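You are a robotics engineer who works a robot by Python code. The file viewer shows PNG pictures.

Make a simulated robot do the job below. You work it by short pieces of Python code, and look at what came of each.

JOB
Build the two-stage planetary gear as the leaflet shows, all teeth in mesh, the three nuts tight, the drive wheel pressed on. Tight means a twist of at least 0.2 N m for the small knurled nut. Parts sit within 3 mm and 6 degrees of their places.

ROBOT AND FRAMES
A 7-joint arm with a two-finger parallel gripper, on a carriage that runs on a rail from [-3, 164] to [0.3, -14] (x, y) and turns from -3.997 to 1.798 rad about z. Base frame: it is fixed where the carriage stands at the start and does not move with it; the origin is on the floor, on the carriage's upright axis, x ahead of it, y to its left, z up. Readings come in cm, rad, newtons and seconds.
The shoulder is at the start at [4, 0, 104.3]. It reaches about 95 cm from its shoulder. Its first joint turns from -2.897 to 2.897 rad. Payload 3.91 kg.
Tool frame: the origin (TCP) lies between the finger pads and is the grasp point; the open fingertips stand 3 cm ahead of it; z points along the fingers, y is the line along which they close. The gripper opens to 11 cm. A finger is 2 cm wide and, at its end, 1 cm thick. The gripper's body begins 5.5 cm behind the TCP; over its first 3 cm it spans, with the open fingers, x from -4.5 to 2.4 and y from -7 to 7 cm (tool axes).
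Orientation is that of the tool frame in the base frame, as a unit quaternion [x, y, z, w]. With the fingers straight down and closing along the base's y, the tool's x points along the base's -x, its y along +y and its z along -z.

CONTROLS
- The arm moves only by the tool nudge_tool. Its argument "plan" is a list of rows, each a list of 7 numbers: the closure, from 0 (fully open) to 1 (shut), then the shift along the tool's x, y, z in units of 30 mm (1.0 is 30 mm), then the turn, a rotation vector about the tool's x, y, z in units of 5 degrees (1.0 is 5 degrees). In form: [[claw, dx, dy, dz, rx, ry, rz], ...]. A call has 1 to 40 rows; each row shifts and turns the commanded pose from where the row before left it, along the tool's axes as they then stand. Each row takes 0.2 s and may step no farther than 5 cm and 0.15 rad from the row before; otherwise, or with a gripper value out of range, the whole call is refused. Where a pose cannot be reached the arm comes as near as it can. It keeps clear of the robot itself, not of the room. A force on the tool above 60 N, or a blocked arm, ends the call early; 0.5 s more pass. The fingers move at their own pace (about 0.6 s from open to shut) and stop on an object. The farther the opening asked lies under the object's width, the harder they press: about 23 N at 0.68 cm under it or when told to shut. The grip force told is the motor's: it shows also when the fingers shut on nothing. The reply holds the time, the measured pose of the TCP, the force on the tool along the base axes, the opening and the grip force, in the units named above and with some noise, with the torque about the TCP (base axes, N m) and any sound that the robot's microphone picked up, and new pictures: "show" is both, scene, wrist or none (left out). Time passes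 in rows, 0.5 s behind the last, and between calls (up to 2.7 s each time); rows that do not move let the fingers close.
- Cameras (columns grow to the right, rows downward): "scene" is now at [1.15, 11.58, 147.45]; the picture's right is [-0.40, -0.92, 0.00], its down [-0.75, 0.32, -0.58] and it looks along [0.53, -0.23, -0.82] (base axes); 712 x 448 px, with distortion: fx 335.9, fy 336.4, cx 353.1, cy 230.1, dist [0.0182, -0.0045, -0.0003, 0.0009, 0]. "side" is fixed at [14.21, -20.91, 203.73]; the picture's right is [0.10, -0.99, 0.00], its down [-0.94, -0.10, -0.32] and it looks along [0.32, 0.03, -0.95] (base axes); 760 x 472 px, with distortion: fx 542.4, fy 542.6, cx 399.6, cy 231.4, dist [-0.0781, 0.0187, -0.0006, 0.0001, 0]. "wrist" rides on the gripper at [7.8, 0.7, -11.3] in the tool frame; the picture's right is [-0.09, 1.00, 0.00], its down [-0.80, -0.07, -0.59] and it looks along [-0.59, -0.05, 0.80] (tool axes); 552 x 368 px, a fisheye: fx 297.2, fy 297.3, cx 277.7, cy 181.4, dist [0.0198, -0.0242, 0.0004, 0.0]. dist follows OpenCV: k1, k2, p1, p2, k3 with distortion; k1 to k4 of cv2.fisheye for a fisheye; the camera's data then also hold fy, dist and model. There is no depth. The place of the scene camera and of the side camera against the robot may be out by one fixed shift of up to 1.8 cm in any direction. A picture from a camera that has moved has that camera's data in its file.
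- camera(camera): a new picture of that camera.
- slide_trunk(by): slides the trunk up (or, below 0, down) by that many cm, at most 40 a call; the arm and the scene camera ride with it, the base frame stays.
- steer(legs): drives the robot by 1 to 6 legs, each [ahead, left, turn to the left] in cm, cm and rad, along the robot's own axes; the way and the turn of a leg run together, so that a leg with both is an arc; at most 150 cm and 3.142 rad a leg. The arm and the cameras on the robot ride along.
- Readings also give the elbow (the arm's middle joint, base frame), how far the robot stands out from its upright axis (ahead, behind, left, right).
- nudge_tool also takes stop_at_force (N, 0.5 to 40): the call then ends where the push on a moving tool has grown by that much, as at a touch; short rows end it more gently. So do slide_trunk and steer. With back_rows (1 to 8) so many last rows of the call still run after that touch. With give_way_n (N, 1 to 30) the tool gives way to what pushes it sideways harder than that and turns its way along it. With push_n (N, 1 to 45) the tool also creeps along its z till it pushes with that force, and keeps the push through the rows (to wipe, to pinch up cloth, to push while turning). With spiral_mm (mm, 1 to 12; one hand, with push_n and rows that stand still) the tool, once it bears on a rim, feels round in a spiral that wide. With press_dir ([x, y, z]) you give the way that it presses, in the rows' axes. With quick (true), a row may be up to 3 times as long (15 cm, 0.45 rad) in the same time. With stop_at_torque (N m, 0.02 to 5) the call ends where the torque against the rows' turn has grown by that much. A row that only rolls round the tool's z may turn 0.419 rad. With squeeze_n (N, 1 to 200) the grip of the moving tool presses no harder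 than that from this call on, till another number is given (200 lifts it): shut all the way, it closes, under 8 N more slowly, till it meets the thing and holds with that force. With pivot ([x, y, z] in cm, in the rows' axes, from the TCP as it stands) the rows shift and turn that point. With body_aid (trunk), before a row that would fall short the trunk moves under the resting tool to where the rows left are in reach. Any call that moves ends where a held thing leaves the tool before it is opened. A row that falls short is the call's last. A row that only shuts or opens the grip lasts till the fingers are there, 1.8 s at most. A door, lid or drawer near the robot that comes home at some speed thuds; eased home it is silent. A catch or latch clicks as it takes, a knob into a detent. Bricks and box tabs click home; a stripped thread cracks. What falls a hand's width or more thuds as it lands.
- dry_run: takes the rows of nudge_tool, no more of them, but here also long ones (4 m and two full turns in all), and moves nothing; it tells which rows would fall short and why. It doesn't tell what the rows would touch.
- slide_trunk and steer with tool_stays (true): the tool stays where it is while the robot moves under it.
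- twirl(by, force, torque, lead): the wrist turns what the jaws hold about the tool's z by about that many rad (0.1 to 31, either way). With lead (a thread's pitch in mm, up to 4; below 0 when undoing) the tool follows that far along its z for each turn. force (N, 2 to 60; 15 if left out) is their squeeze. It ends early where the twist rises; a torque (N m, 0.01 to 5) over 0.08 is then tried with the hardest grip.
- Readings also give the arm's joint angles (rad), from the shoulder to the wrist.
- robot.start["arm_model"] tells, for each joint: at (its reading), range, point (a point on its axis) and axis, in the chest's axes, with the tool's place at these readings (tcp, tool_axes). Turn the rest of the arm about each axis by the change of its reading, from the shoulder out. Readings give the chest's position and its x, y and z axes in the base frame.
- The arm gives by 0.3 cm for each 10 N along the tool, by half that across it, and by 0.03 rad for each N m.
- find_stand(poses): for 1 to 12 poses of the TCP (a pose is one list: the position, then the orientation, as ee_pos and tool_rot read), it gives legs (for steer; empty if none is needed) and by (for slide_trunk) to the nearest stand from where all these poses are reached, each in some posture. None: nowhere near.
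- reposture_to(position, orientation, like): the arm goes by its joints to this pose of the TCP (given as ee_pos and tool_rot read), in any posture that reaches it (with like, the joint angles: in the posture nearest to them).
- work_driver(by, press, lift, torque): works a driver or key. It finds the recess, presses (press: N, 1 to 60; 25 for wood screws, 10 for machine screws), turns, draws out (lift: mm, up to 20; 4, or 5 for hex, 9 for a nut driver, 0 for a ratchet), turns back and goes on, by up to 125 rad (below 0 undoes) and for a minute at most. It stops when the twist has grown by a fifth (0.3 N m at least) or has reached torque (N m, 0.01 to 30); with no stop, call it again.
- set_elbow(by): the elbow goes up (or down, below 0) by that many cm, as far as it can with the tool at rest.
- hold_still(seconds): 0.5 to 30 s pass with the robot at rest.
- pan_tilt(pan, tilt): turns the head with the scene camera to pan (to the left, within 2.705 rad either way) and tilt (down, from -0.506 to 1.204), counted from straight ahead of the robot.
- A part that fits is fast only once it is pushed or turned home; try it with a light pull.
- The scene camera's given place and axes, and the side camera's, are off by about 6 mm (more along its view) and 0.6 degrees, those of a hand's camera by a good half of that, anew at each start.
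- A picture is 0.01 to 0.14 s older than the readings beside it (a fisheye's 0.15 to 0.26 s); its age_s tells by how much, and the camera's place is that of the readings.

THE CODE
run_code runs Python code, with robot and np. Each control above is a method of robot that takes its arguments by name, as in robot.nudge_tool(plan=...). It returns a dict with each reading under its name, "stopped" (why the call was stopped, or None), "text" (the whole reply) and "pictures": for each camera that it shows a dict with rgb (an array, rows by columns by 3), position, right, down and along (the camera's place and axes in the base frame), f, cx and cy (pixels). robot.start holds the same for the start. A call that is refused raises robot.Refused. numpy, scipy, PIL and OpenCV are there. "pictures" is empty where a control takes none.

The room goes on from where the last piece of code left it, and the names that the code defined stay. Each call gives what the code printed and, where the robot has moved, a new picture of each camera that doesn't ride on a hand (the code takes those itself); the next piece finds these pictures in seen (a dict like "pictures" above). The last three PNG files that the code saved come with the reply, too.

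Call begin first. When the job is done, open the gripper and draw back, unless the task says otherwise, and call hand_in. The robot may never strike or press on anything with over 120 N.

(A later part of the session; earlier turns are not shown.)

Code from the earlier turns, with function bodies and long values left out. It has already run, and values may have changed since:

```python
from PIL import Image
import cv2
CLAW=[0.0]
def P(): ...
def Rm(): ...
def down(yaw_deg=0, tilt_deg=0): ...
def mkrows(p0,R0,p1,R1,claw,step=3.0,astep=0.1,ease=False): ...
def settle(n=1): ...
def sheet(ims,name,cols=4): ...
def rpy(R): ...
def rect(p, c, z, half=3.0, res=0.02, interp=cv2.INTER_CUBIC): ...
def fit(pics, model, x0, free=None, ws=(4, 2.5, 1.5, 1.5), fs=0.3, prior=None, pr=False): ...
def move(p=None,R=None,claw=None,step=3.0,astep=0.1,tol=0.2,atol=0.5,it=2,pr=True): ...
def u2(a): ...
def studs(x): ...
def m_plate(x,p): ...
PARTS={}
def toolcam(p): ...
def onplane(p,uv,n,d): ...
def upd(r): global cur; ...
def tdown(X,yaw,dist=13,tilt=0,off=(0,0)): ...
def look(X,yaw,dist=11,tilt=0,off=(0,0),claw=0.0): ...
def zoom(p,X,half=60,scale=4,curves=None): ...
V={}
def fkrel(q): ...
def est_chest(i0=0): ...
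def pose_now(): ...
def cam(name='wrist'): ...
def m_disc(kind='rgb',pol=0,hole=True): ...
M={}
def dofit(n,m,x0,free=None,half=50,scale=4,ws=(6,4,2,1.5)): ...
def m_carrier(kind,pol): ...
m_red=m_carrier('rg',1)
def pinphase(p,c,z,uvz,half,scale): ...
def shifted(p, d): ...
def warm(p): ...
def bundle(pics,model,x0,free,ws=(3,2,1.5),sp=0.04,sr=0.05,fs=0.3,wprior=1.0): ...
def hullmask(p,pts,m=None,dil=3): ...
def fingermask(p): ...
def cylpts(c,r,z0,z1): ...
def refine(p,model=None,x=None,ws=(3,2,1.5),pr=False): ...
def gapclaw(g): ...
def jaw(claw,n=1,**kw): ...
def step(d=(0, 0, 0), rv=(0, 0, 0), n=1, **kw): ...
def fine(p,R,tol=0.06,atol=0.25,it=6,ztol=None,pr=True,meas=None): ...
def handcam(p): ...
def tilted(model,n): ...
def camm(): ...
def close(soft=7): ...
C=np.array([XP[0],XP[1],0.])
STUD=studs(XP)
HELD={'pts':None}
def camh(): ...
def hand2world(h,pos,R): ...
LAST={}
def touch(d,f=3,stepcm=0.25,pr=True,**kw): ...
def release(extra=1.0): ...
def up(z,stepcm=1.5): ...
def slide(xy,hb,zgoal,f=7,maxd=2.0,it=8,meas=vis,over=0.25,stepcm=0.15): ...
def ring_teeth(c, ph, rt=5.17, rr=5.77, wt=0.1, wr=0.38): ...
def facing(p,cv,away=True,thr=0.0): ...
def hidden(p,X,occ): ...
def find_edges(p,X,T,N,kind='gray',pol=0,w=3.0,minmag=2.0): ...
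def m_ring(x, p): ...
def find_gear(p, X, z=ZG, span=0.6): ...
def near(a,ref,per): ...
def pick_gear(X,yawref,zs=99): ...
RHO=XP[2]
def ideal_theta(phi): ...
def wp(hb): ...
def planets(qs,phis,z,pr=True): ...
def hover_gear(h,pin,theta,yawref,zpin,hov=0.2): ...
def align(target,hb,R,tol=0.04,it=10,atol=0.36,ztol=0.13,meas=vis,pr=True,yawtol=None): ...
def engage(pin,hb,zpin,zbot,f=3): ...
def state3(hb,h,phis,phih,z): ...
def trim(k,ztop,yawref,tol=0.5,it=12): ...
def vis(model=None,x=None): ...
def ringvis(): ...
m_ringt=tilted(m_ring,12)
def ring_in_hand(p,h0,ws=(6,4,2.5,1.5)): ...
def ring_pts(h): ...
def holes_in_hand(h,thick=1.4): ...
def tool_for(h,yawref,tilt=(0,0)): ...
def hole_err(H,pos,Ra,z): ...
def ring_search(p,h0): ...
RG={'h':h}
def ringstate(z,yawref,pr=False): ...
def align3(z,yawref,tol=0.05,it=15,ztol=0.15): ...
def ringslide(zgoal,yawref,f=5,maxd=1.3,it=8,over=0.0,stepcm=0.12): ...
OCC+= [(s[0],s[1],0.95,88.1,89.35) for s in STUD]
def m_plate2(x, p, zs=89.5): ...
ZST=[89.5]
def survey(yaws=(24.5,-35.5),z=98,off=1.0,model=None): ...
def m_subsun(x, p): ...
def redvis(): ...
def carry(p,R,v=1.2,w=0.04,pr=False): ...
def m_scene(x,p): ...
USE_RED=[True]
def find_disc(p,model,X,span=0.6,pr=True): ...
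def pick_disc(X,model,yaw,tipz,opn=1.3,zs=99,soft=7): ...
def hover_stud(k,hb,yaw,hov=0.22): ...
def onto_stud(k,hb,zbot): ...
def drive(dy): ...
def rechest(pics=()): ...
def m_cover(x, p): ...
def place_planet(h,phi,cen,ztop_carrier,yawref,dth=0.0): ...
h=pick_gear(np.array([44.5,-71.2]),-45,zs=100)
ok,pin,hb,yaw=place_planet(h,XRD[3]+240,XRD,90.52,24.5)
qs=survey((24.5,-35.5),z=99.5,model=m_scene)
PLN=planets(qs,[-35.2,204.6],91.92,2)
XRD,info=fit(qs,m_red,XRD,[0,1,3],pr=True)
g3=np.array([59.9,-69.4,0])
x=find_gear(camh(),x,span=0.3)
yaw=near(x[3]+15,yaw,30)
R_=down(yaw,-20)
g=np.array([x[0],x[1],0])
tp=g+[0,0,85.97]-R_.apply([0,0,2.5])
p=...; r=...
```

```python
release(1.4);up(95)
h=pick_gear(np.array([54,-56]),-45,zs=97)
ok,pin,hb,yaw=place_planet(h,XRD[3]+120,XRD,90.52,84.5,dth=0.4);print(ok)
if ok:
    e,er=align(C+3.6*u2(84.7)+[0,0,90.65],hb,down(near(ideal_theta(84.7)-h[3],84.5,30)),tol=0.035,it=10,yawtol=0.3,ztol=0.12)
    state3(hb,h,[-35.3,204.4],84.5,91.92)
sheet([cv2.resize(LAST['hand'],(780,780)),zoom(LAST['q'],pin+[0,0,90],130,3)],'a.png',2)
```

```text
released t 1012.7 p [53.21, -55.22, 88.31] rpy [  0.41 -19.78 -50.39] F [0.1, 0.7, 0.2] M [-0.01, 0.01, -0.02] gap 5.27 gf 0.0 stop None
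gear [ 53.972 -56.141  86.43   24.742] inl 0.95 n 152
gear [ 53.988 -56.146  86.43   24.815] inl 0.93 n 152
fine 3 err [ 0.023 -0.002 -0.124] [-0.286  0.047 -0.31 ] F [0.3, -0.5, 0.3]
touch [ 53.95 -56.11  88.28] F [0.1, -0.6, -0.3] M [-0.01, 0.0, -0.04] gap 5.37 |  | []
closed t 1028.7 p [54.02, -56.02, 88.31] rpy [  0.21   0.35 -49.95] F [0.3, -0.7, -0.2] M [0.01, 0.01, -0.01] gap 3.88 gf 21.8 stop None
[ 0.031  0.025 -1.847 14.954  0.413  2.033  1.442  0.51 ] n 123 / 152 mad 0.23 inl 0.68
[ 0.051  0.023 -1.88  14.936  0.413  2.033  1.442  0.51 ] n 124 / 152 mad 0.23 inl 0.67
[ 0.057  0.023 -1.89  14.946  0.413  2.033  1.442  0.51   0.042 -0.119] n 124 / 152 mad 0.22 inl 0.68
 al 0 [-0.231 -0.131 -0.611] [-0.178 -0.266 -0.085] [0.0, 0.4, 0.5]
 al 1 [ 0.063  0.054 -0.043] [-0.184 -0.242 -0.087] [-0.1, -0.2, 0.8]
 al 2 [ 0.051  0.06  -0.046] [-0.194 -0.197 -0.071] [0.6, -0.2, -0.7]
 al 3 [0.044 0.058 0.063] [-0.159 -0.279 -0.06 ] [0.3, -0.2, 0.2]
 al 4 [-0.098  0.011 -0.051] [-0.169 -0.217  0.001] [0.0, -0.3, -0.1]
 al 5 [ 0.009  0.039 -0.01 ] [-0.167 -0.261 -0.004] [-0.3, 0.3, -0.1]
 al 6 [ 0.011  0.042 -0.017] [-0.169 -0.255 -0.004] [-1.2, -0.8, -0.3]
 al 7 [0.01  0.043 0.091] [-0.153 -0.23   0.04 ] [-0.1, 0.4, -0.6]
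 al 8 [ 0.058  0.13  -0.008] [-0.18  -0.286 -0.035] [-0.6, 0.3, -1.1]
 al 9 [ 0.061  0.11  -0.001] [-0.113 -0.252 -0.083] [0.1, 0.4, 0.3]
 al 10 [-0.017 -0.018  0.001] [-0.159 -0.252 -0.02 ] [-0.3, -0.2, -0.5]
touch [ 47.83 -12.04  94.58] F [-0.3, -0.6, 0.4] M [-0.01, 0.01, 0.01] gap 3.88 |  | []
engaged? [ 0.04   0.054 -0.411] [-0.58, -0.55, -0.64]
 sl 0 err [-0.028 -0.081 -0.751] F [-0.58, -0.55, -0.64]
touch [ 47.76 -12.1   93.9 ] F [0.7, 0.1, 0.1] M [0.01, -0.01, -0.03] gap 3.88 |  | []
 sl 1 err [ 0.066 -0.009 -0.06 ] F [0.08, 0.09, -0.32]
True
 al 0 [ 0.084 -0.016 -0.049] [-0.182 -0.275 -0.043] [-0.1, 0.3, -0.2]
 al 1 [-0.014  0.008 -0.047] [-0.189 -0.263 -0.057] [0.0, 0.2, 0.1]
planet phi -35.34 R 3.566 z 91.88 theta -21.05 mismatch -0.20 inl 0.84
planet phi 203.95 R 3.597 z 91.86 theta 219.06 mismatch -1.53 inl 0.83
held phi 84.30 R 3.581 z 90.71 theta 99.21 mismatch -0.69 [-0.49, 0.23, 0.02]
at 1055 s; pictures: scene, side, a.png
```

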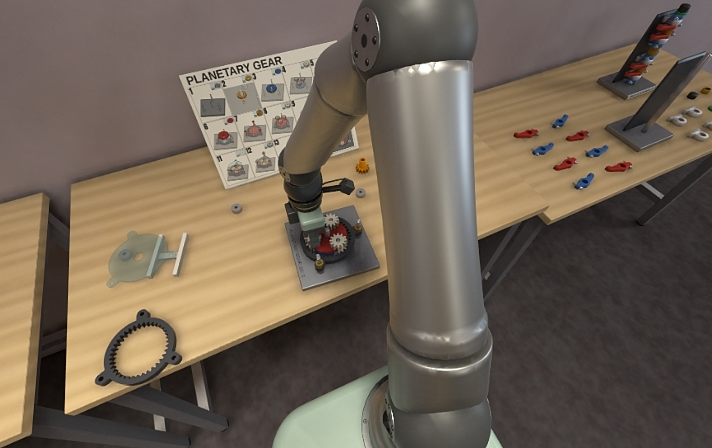

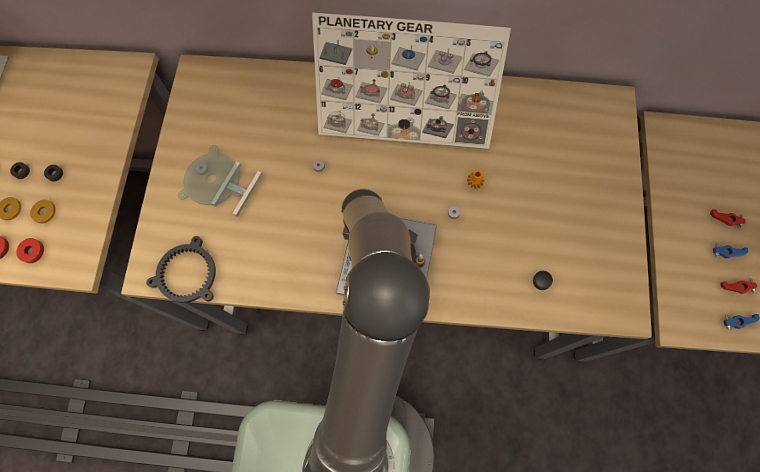

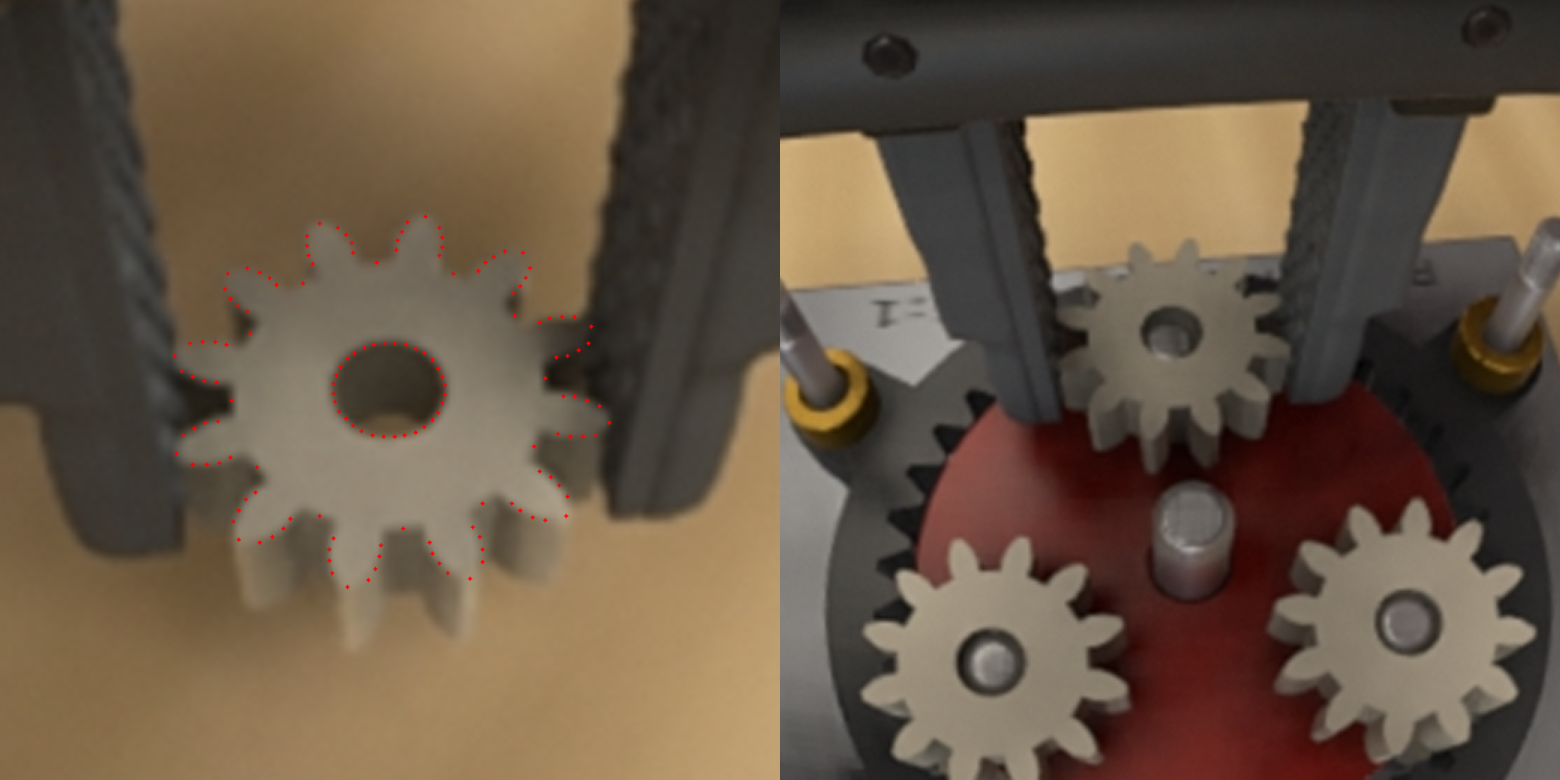

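```python
release(1.0);up(99)
qs=survey((84.5,24.5,-35.5),z=99.5,model=m_scene);PLN=planets(qs,[-35.3,84.4,204.3],91.92,2)
OCC.append((PLN[1][0][0],PLN[1][0][1],1.7,90.55,91.8))
im0=zoom(qs[1],C+[0,0,91],130,3.3)
up(101)
V['r2']=[look(PARTS['r2'],0,13,0,(1,0)),look(PARTS['r2'],60,13,0,(1,0))]
Image.fromarray(rect(V['r2'][0],PARTS['r2'],86.4,10.5,0.025)).save('b.png');print(PARTS['r2'])
sheet([im0],'a.png',1)
```

```text
released t 1055.3 p [47.88, -12.07, 93.84] rpy [ 0.33 -0.15 84.16] F [0.4, 0.5, -0.1] M [0.03, 0.03, 0.01] gap 4.88 gf 0.1 stop None
   [ 50.434 -17.718  91.92  -20.909] 0.96
   [ 50.432 -17.718  91.92  -20.996] 0.89
   [ 50.429 -17.705  91.92  -20.941] 0.93
planet phi -35.45 R 3.562 z 91.91 theta -20.94 mismatch -0.31 inl 0.92
   [ 47.882 -12.11   91.92   99.166] 0.90
   [ 47.864 -12.091  91.92   99.21 ] 0.91
   [ 47.884 -12.077  91.92   99.166] 0.91
planet phi 84.34 R 3.584 z 91.88 theta 99.16 mismatch -0.64 inl 0.89
   [ 44.257 -17.129  91.92  219.115] 0.95
   [ 44.248 -17.115  91.92  218.954] 0.95
   [ 44.257 -17.11   91.92  219.019] 0.89
planet phi 204.13 R 3.594 z 91.90 theta 219.03 mismatch -1.18 inl 0.92
[39.544 28.827 86.4  ]
at 1074 s; pictures: scene, side, b.png, a.png
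```

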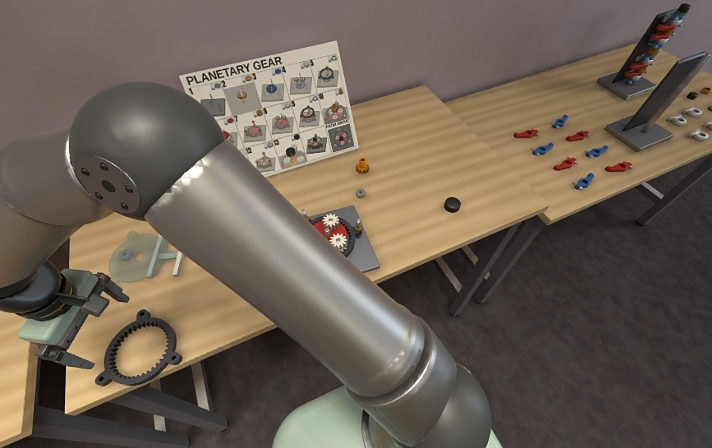

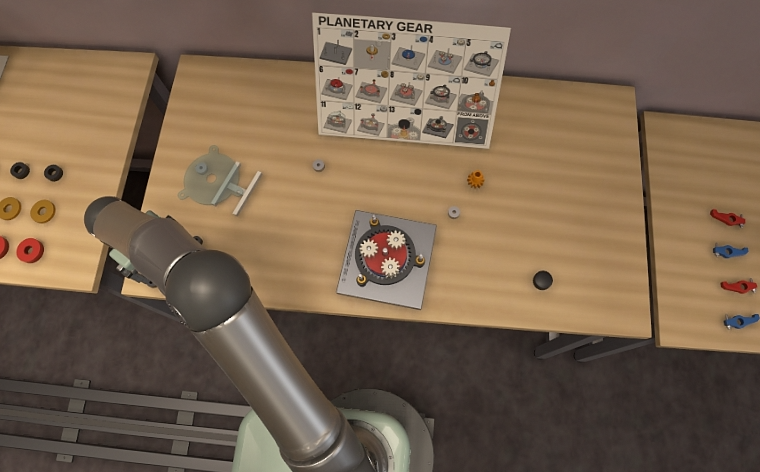

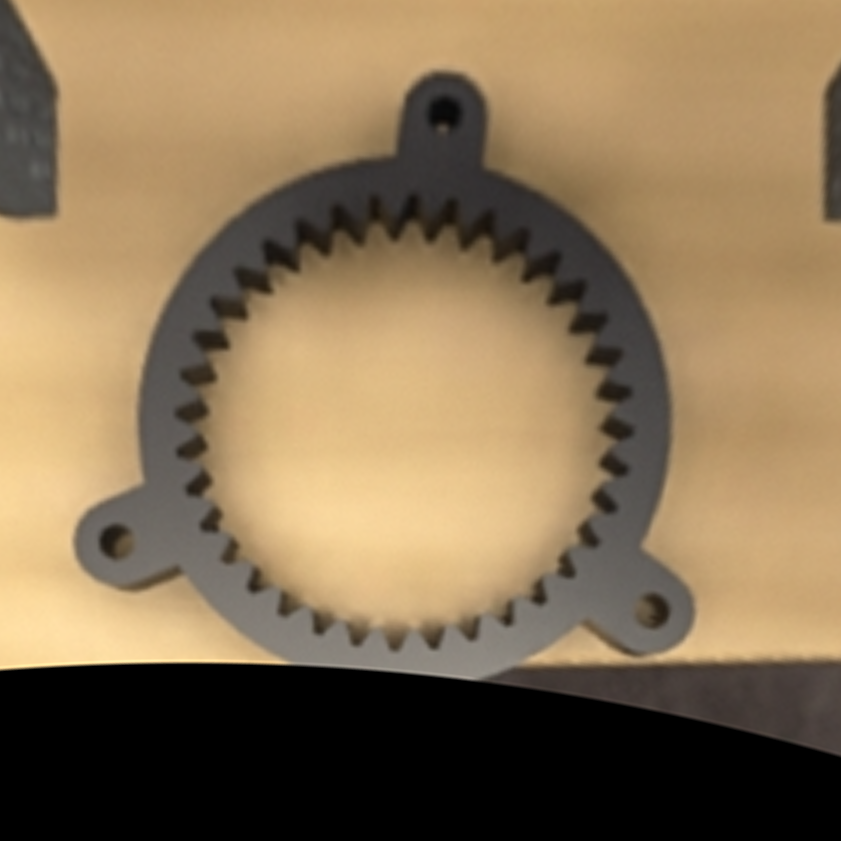

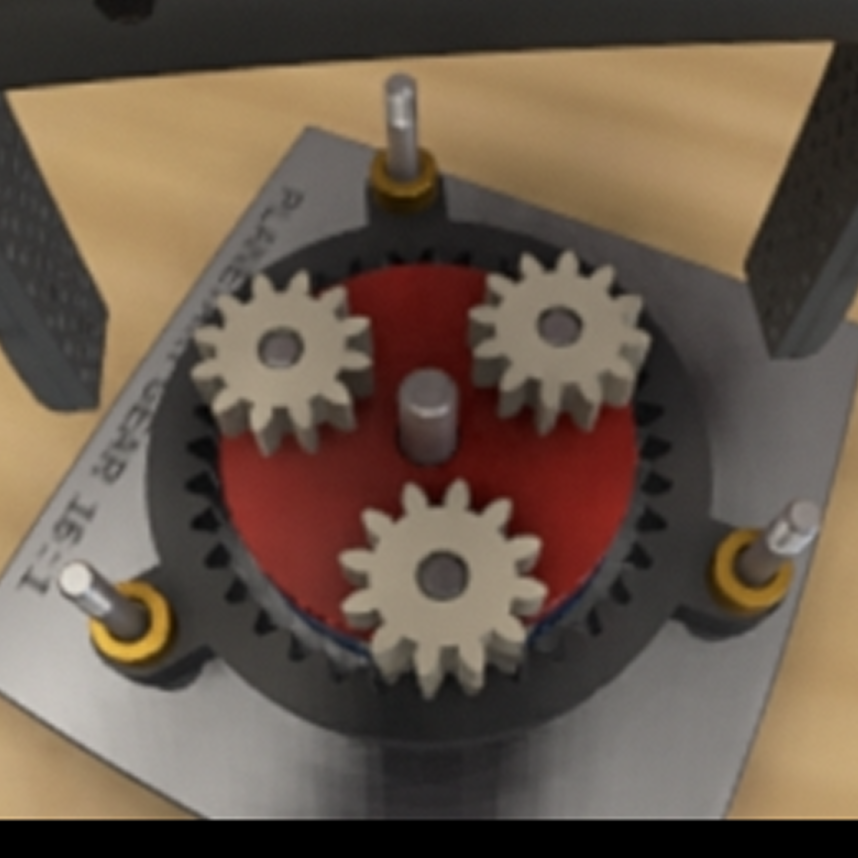

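```python
x0=M['r1'].copy();x0[:2]=[39.55,29.2];x0[3]=-7.4
X,info=fit(V['r2'],m_ring,x0,[0,1,3],ws=(4,3,2,1.5),pr=True)
x,info=fit(V['r2'],m_ring,X,[0,1,2,3,9],ws=(2,1.5),pr=True)
la=X[3]+240;yaw=near(la+90,0,180);print(la,yaw)
gp=np.array([X[0],X[1],0])+6.97*u2(la)
move([gp[0],gp[1],98],down(yaw),claw=gapclaw(5.0),pr=False)
move([gp[0],gp[1],91.5],down(yaw),pr=False)
p=camh();X,info=fit(p,m_ring,X,[0,1,3],pr=True)
la=X[3]+240;yaw=near(la+90,0,180);gp=np.array([X[0],X[1],0])+6.97*u2(la)
move([gp[0],gp[1],89.9],down(yaw),pr=False)
r=touch([0,0,88.25-pose_now()[0][2]],3,0.2)
e,er=align(gp+[0,0,85.2],np.array([0.0,0.02,-3.0]),down(yaw),tol=0.04,meas=ringvis,ztol=0.1)
close();pos0,R0=ringvis()
Rh=(R0*down(0).inv())
h0=np.r_[Rh.inv().apply(X[:3]-pos0),X[3]-rpy(R0)[2],X[4:],0,0];print(h0[:4])
carry(pose_now()[0]+[0,0,3],pose_now()[1],v=0.4);r=settle(3);print(r['mean force'],r['moment'],r['finger_gap'])
h=ring_in_hand(camh(),h0)
sheet([LAST['hand']],'a.png',1)
```

```text
[39.484 29.253 86.398 -7.383  1.353  6.668  7.785  1.073  0.417  0.007  0.095  0.439] n 669 / 732 mad 0.24 inl 0.79
[39.47  29.243 86.456 -7.354  1.353  6.668  7.785  1.073  0.417 -0.053  0.095  0.439] n 668 / 732 mad 0.21 inl 0.80
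232.61749643980366 -37.38250356019637
[39.531 29.213 86.398 -7.484  1.353  6.668  7.785  1.073  0.417  0.007  0.095  0.439] n 303 / 366 mad 0.14 inl 0.76
touch [35.2  23.66 88.29] F [-0.9, -0.4, 0.6] M [0.01, 0.02, -0.03] gap 5.05 |  | []
 al 0 [ 0.038  0.092 -0.174] [0.155 0.131 0.168] [-0.9, -0.4, 0.6]
 al 1 [0.006 0.032 0.071] [0.194 0.116 0.175] [0.6, 0.2, 0.4]
closed t 1087.5 p [35.26, 23.69, 88.1] rpy [ -0.14  -0.29 -37.56] F [0.4, 0.0, 0.2] M [0.0, -0.03, -0.02] gap 3.78 gf 22.0 stop None
[-0.034  7.001 -1.737 30.146]
[-0.06, -0.51, -2.1] [-0.11, 0.08, 0.01] 3.77
ring in hand [-0.038  7.003 -1.734 30.19 ] [0.031 0.293] n 241 inl 0.60
at 1090 s; pictures: scene, side, a.png
```

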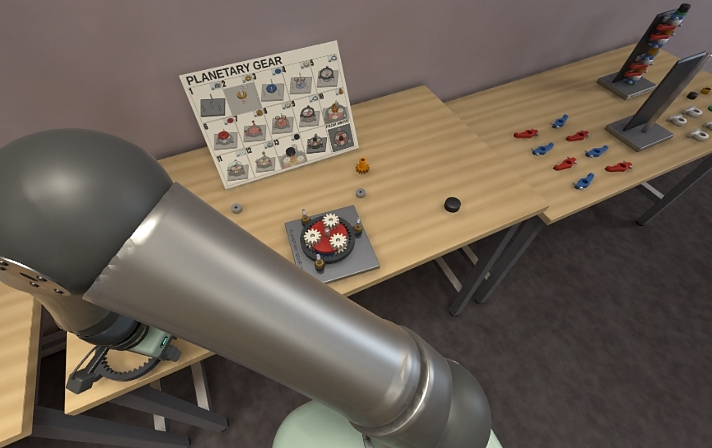

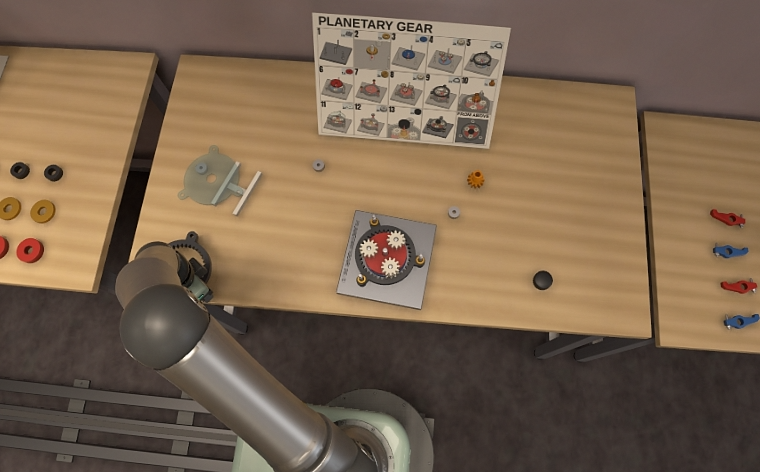

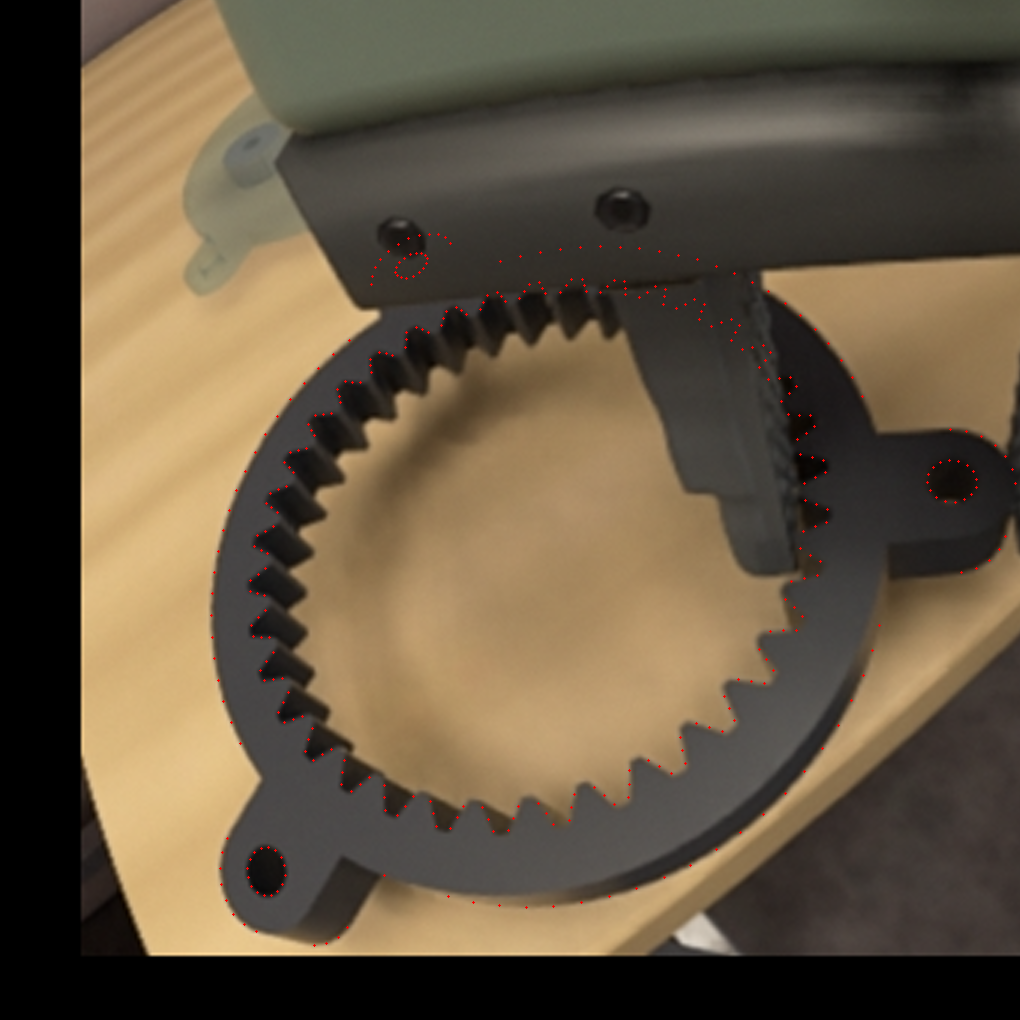

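```python
HELD['pts']=ring_pts(h);H=holes_in_hand(h);Rg=tool_for(h,-5);RG['h']=h
tp=C-(Rg*down(0).inv()).apply(H.mean(0));print(tp,rpy(Rg))
a,Ra=pose_now()
carry([a[0]+3,a[1],99.5],Ra,v=0.6)
carry([45,2,99.5],down(-20),v=0.7,w=0.02)
carry(tp+[0,0,96.3],Rg,v=0.7,w=0.02);carry(tp+[0,0,94.6],Rg,v=0.4,pr=True)
h=ring_in_hand(camh(),h,ws=(3,2,1.5))
sheet([LAST['hand']],'a.png',1)
```

```text
[ 46.87  -22.618   3.138] [-0.031 -0.293 -5.696]
 t 1110.5 p [47.12, -22.68, 97.76] rpy [ 0.13 -0.22 -5.73] F [0.0, -0.3, -1.9] M [-0.17, 0.0, -0.05] gap 3.77 gf 22.5 stop None
ring in hand [-0.042  6.997 -1.731 30.2  ] [-0.049  0.359] n 243 inl 0.59
at 1111 s; pictures: scene, side, a.png
```

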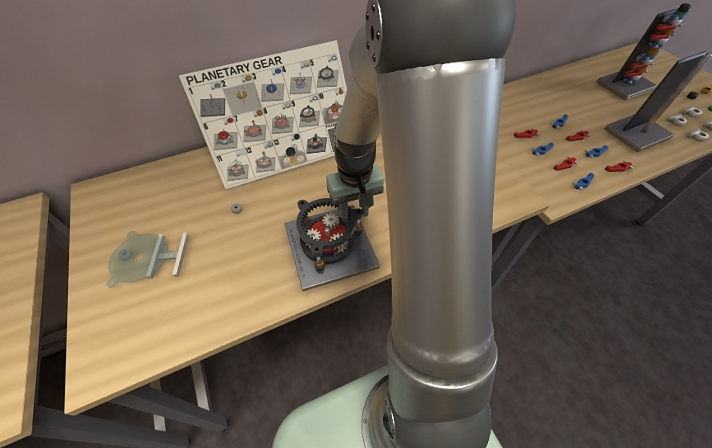

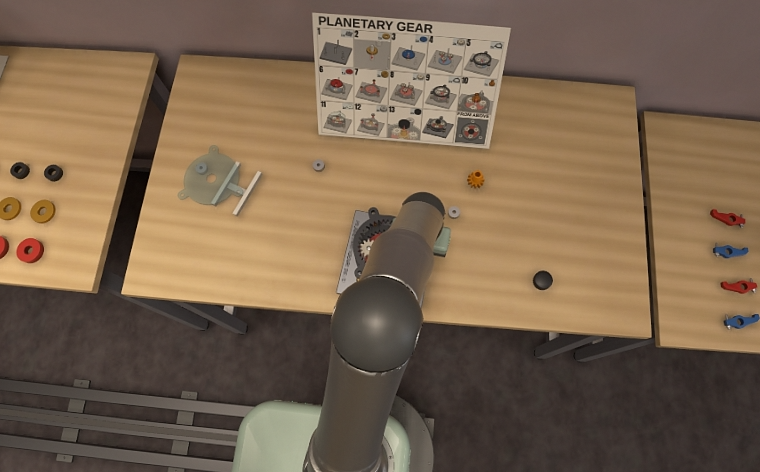

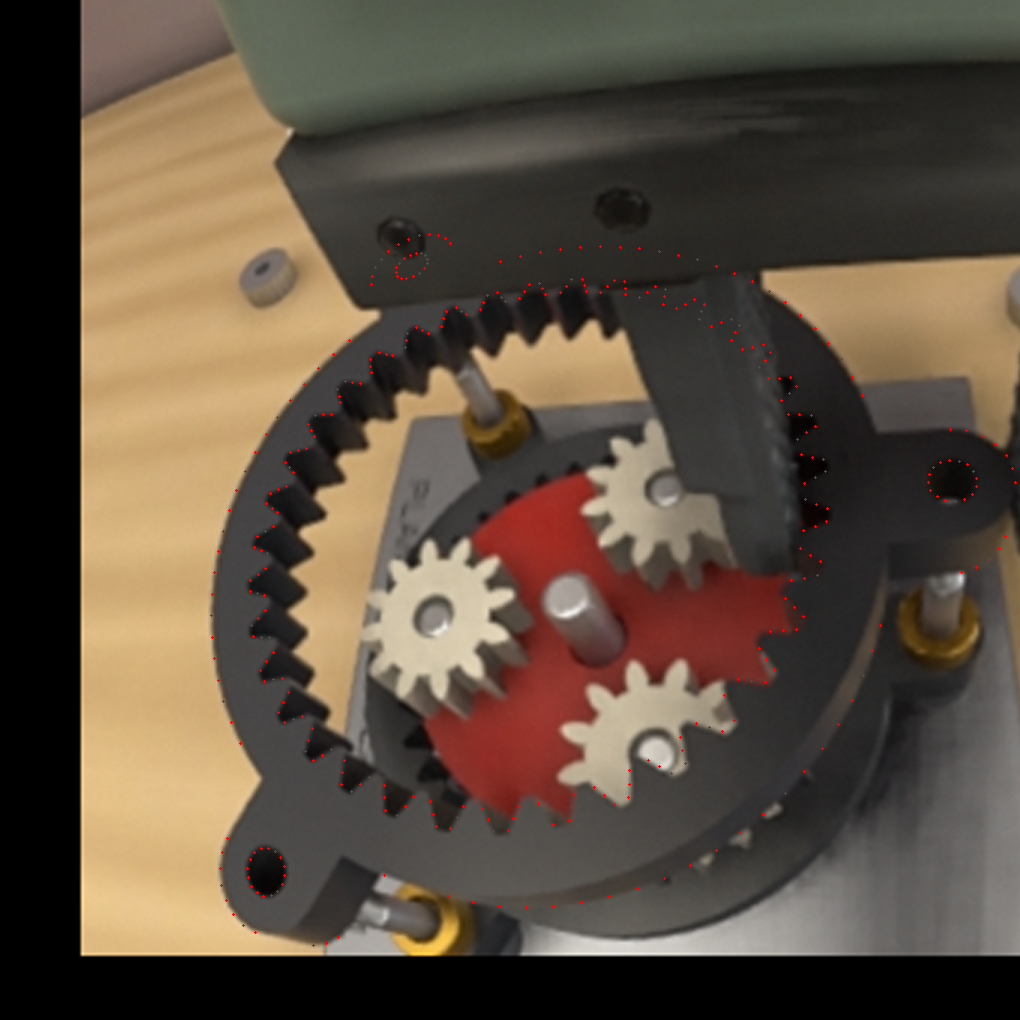

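```python
RG['h']=h
E=align3(93.98,-5)
r=touch([0,0,-0.8],2.5,0.06);settle(3)
E,er,H,Ra=ringstate(93.7,-5,True);print(E)
if E[:,2].min()>0.25:
    ok=ringslide(92.2,-5);print(ok)
    if ok: E=align3(92.15,-5,tol=0.045,it=5)
q=LAST['q'];sheet([zoom(q,C+[0,0,92],190,3)],'a.png',1)
```

```text
ring: h [-0.04   6.997 -1.732 30.206] [-0.036  0.382] inl 0.58 | centre [-0.081  0.018 -0.73 ] rot [-0.075 -0.039  0.007] max 0.085 [0.18, 0.52, -2.04] [-0.17, 0.0, -0.05]
 ring: h [-0.04   6.993 -1.728 30.233] [-0.043  0.438] inl 0.57 | centre [-0.025 -0.094 -0.027] rot [-0.085 -0.154 -0.078] max 0.107 [-0.01, 0.43, -2.09] [-0.16, -0.01, 0.0]
 ring: h [-0.039  6.997 -1.735 30.219] [-0.019  0.412] inl 0.60 | centre [-0.026 -0.097 -0.023] rot [-0.109 -0.123 -0.059] max 0.107 [0.48, 0.39, -1.92] [-0.17, 0.01, 0.01]
 ring: h [-0.042  6.992 -1.73  30.214] [-0.033  0.439] inl 0.58 | centre [-0.018 -0.068  0.035] rot [-0.091 -0.12  -0.056] max 0.077 [-0.55, -0.1, -2.35] [-0.18, 0.0, -0.02]
 ring: h [-0.038  6.992 -1.734 30.258] [0.023 0.478] inl 0.58 | centre [0.015 0.047 0.006] rot [-0.147 -0.174 -0.07 ] max 0.059 [0.22, 0.27, -2.66] [-0.17, 0.01, 0.0]
 ring: h [-0.04   6.994 -1.732 30.233] [-0.028  0.425] inl 0.60 | centre [0.015 0.035 0.009] rot [-0.098 -0.129 -0.042] max 0.044 [-0.2, 0.67, -1.92] [-0.19, 0.0, -0.03]
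touch [ 46.86 -22.67  96.12] F [0.0, -0.2, -1.1] M [-0.13, 0.02, -0.01] gap 3.77 |  | []
 ring: h [-0.045  6.993 -1.732 30.166] [-0.039  0.389] inl 0.60 | centre [-0.051  0.027  0.649] rot [-0.06  -0.084  0.071] max 0.066 [-0.08, 0.19, -1.87] [-0.17, 0.01, 0.0]
[[-0.056  0.035  0.656]
 [-0.055  0.018  0.635]
 [-0.041  0.028  0.656]]
 ring: h [-0.042  6.993 -1.732 30.194] [-0.045  0.41 ] inl 0.59 | centre [-0.055  0.026 -0.849] rot [-0.061 -0.102  0.039] max 0.066 [-0.08, 0.19, -1.87] [-0.17, 0.01, 0.0]
touch [ 46.89 -22.62  95.2 ] F [-1.0, 0.5, -1.3] M [-0.17, 0.06, -0.03] gap 3.77 |  | []
 ring: h [-0.044  6.994 -1.734 30.167] [-0.051  0.401] inl 0.59 | centre [-0.033  0.001  0.092] rot [-0.053 -0.123  0.071] max 0.039 [0.22, -0.39, -2.23] [-0.15, 0.01, 0.0]
True
 ring: h [-0.044  6.994 -1.733 30.164] [-0.05   0.398] inl 0.58 | centre [-0.032  0.001  0.041] rot [-0.048 -0.113  0.067] max 0.038 [0.22, -0.39, -2.23] [-0.15, 0.01, 0.0]
at 1121 s; pictures: scene, side, a.png
```

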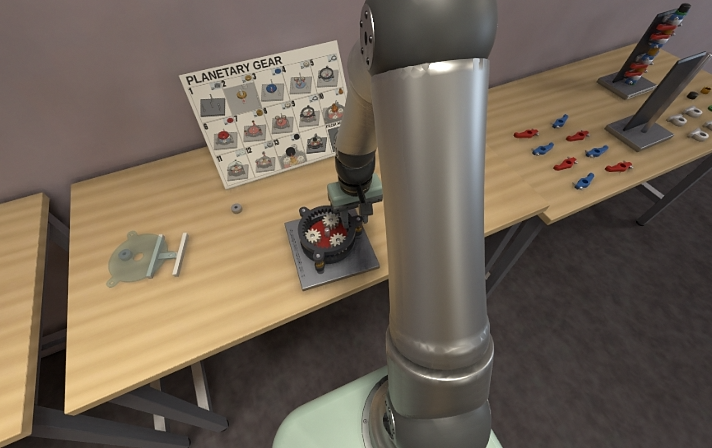

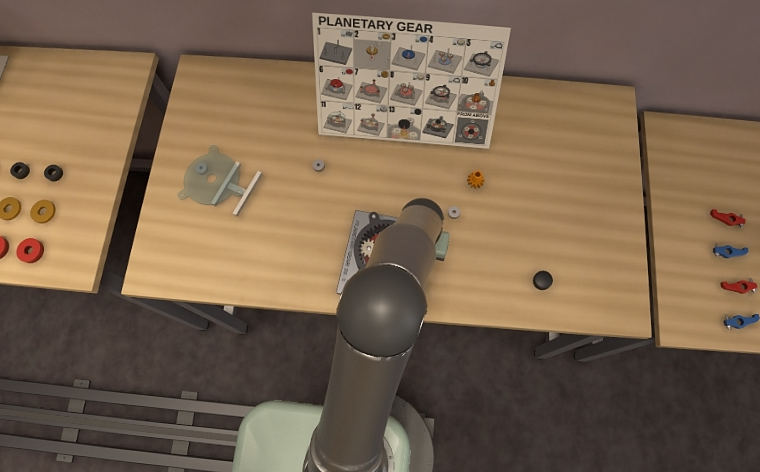

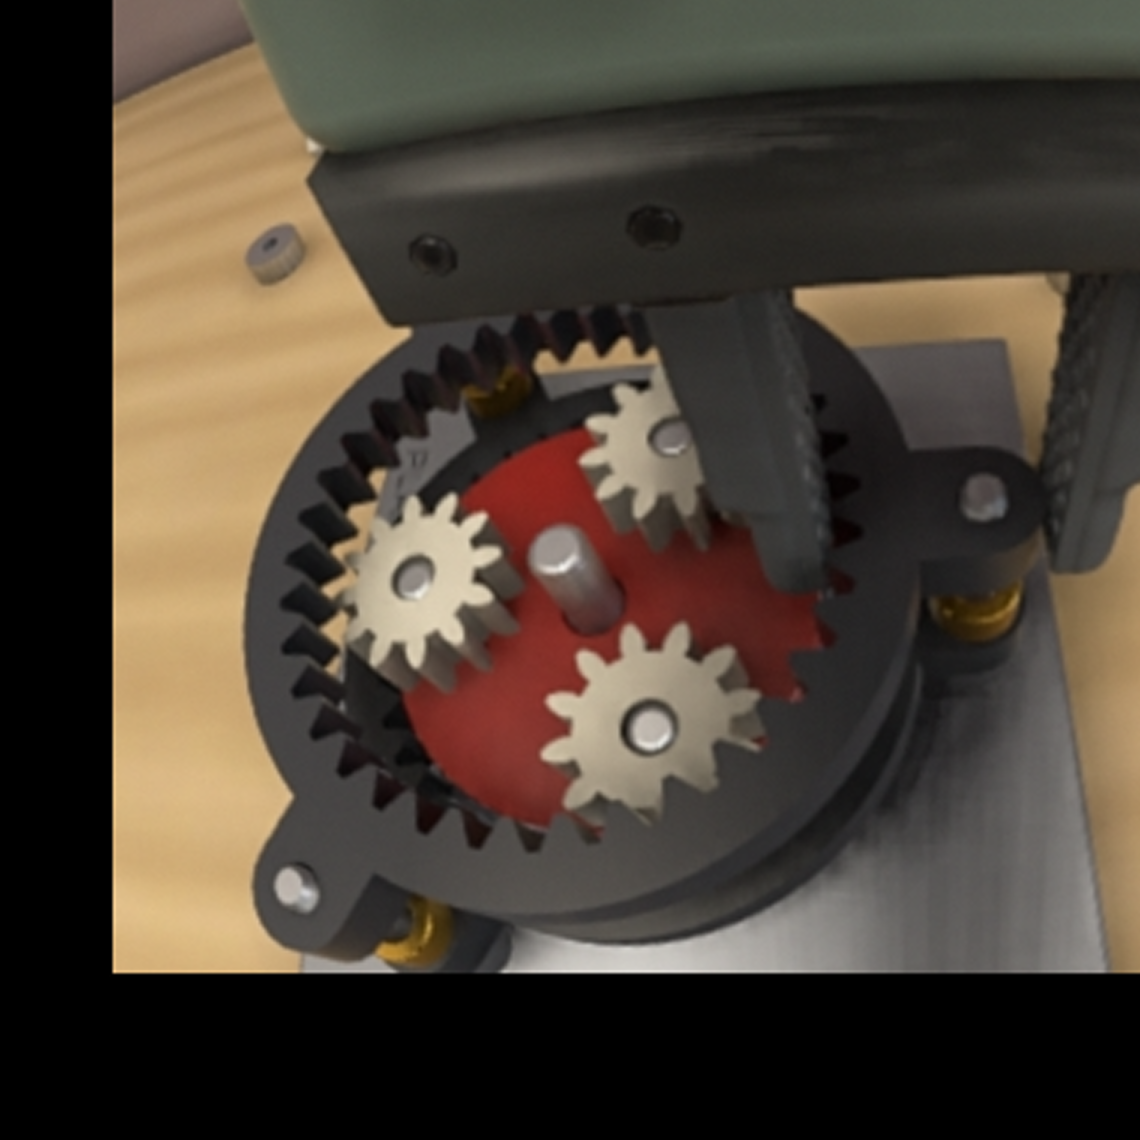

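```python
r=touch([0,0,-0.7],3,0.06);settle(3)
E,er,H,Ra=ringstate(91.92,-5,True);print(E)
if E[:,2].min()>0.2:
    ok=ringslide(90.58,-5,f=4.5,over=0.12,stepcm=0.08,it=4);print(ok)
q=LAST['q'];sheet([zoom(q,C+[0,0,92],190,3)],'a.png',1)
```

```text
touch [ 46.89 -22.63  94.43] F [0.4, -0.9, -3.4] M [-0.16, 0.02, 0.01] gap 3.78 |  | []
 ring: h [-0.045  6.989 -1.733 30.14 ] [-0.052  0.439] inl 0.55 | centre [-0.04  -0.005  0.549] rot [-0.076 -0.201  0.043] max 0.043 [0.07, 0.12, -1.98] [-0.14, -0.02, 0.01]
[[-0.043 -0.     0.569]
 [-0.042 -0.011  0.521]
 [-0.034 -0.004  0.556]]
 ring: h [-0.044  6.987 -1.733 30.137] [-0.043  0.44 ] inl 0.55 | centre [-0.041 -0.004 -0.791] rot [-0.08  -0.198  0.054] max 0.046 [0.07, 0.12, -1.98] [-0.14, -0.02, 0.01]
touch [ 46.94 -22.64  93.71] F [0.7, 0.1, -1.9] M [-0.16, 0.04, 0.0] gap 3.78 | stopped in row 12: the force on the tool changed by as much  | []
 ring: h [-0.04   6.991 -1.742 30.131] [-0.121  0.481] inl 0.49 | centre [-0.024  0.066 -0.004] rot [ 0.008 -0.146  0.081] max 0.081 [-0.65, 0.22, -2.29] [-0.21, -0.02, 0.03]
True
at 1129 s; pictures: scene, side, a.png
```

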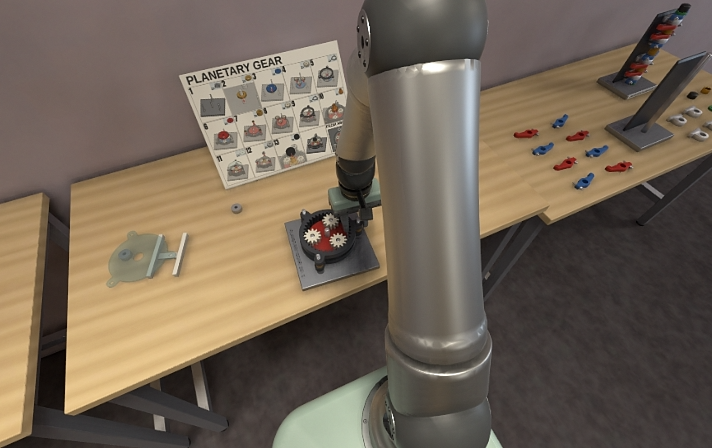

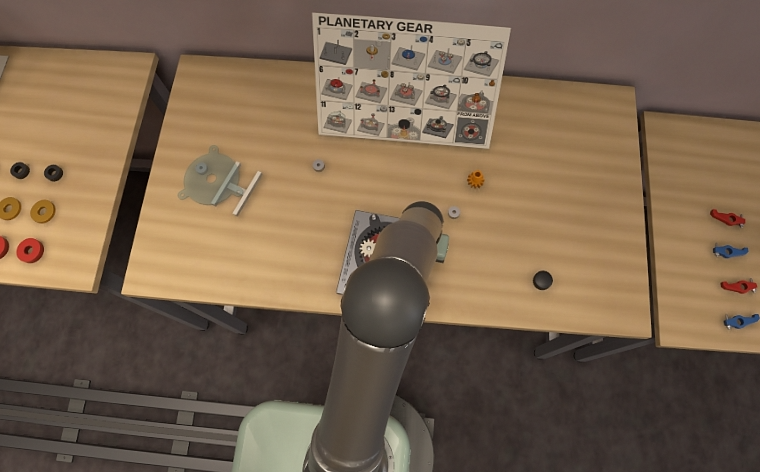

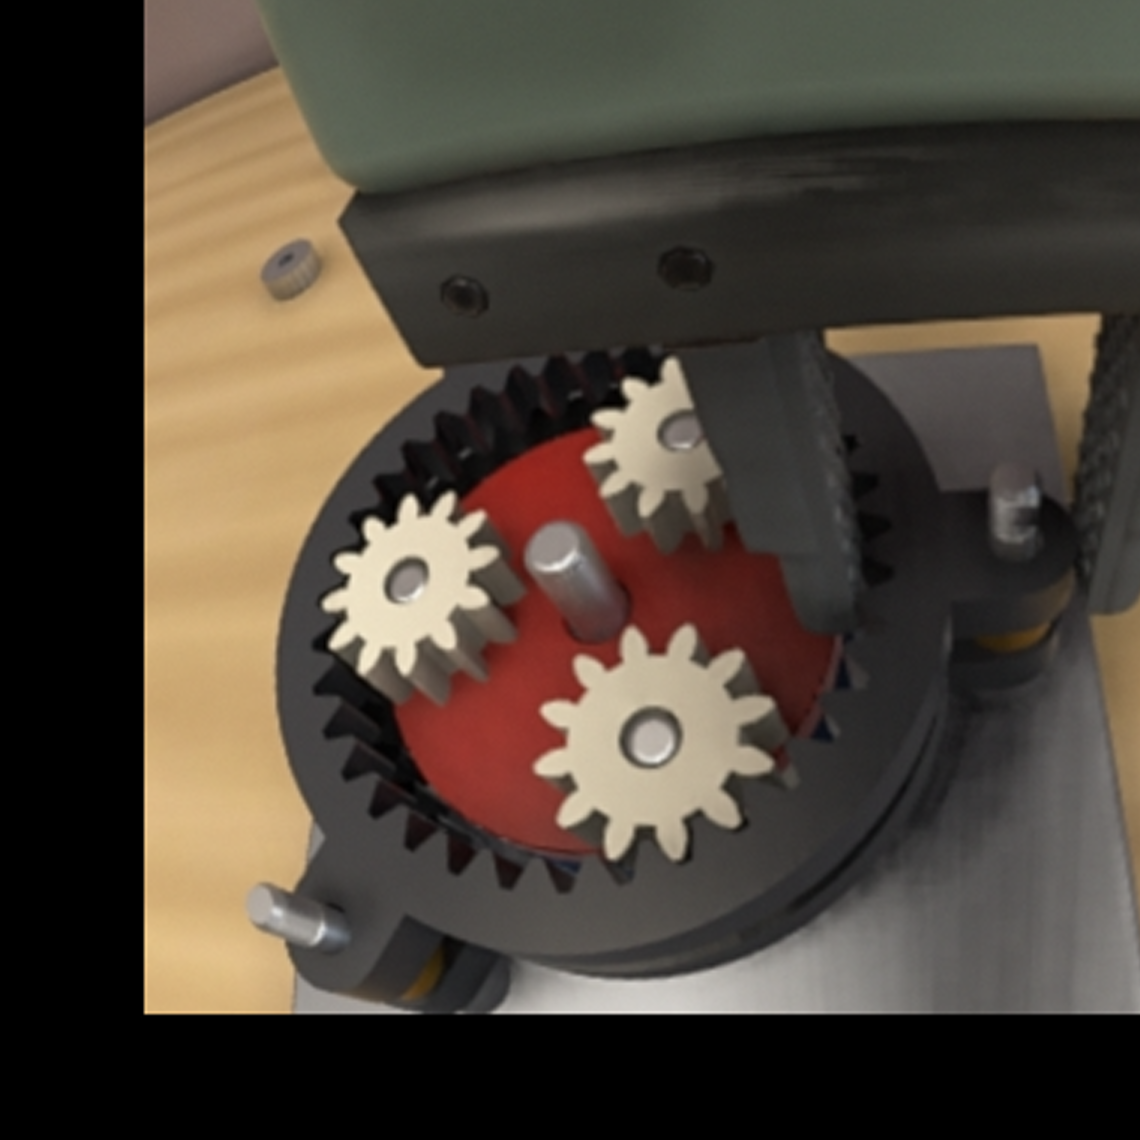

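```python
release(0.8);up(99,1.0)
ZST[0]=92.0;OCC+=[(s[0],s[1],0.95,90.6,91.85) for s in STUD]
RINGS=[];USE_RED[0]=False
qs=survey((-35.5,24.5,84.5),z=100,model=m_scene);PLN=planets(qs,[-35.3,84.4,204.3],91.92,1)
XR2,info=fit(qs,m_ringt,np.r_[C[0],C[1],91.98,RHO,M['r1'][4:],0,0],[0,1,2,3,12,13],ws=(2.5,1.5,1.5),pr=True);RINGS=[XR2]
print('sun phases',[near(2*ph-x[3]+15,-35,30) for x,ph,m in PLN])
im0=zoom(qs[1],C+[0,0,91],130,3.3)
up(101)
SUN=np.array([68.8,-34.9,88])
V['sun']+= [look(SUN,-20,7.5,0,(3,0)),look(SUN,-90,7.5,0,(3,0)),look(SUN,60,7.5,0,(3,0)),look(SUN,0,8.5,-25,(0,0))]
move([64,-33,99],down(0),pr=False)
sheet([np.clip((zoom(p,SUN,50,6)/255.)**0.8*255,0,255).astype(np.uint8) for p in V['sun'][2:]],'b.png',2)
sheet([im0],'a.png',1)
```

```text
released t 1129.9 p [46.97, -22.67, 93.78] rpy [ 0.01 -0.23 -5.73] F [0.3, 0.9, -0.5] M [-0.01, 0.02, 0.0] gap 4.58 gf 0.0 stop None
planet phi -35.50 R 3.556 z 91.91 theta -20.98 mismatch -0.47 inl 0.93
planet phi 84.42 R 3.590 z 91.89 theta 99.11 mismatch -0.53 inl 0.90
planet phi 204.21 R 3.591 z 91.90 theta 219.56 mismatch -0.50 inl 0.95
[ 47.565 -15.704  91.945 -95.546   1.353   6.668   7.785   1.073   0.417   0.007   0.095   0.439  -0.091   0.061] n 862 / 1098 mad 0.19 inl 0.64
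sun phases [np.float64(-35.01908256259874), np.float64(-35.27913731005418), np.float64(-36.13911711215465)]
at 1163 s; pictures: scene, side, b.png, a.png
```

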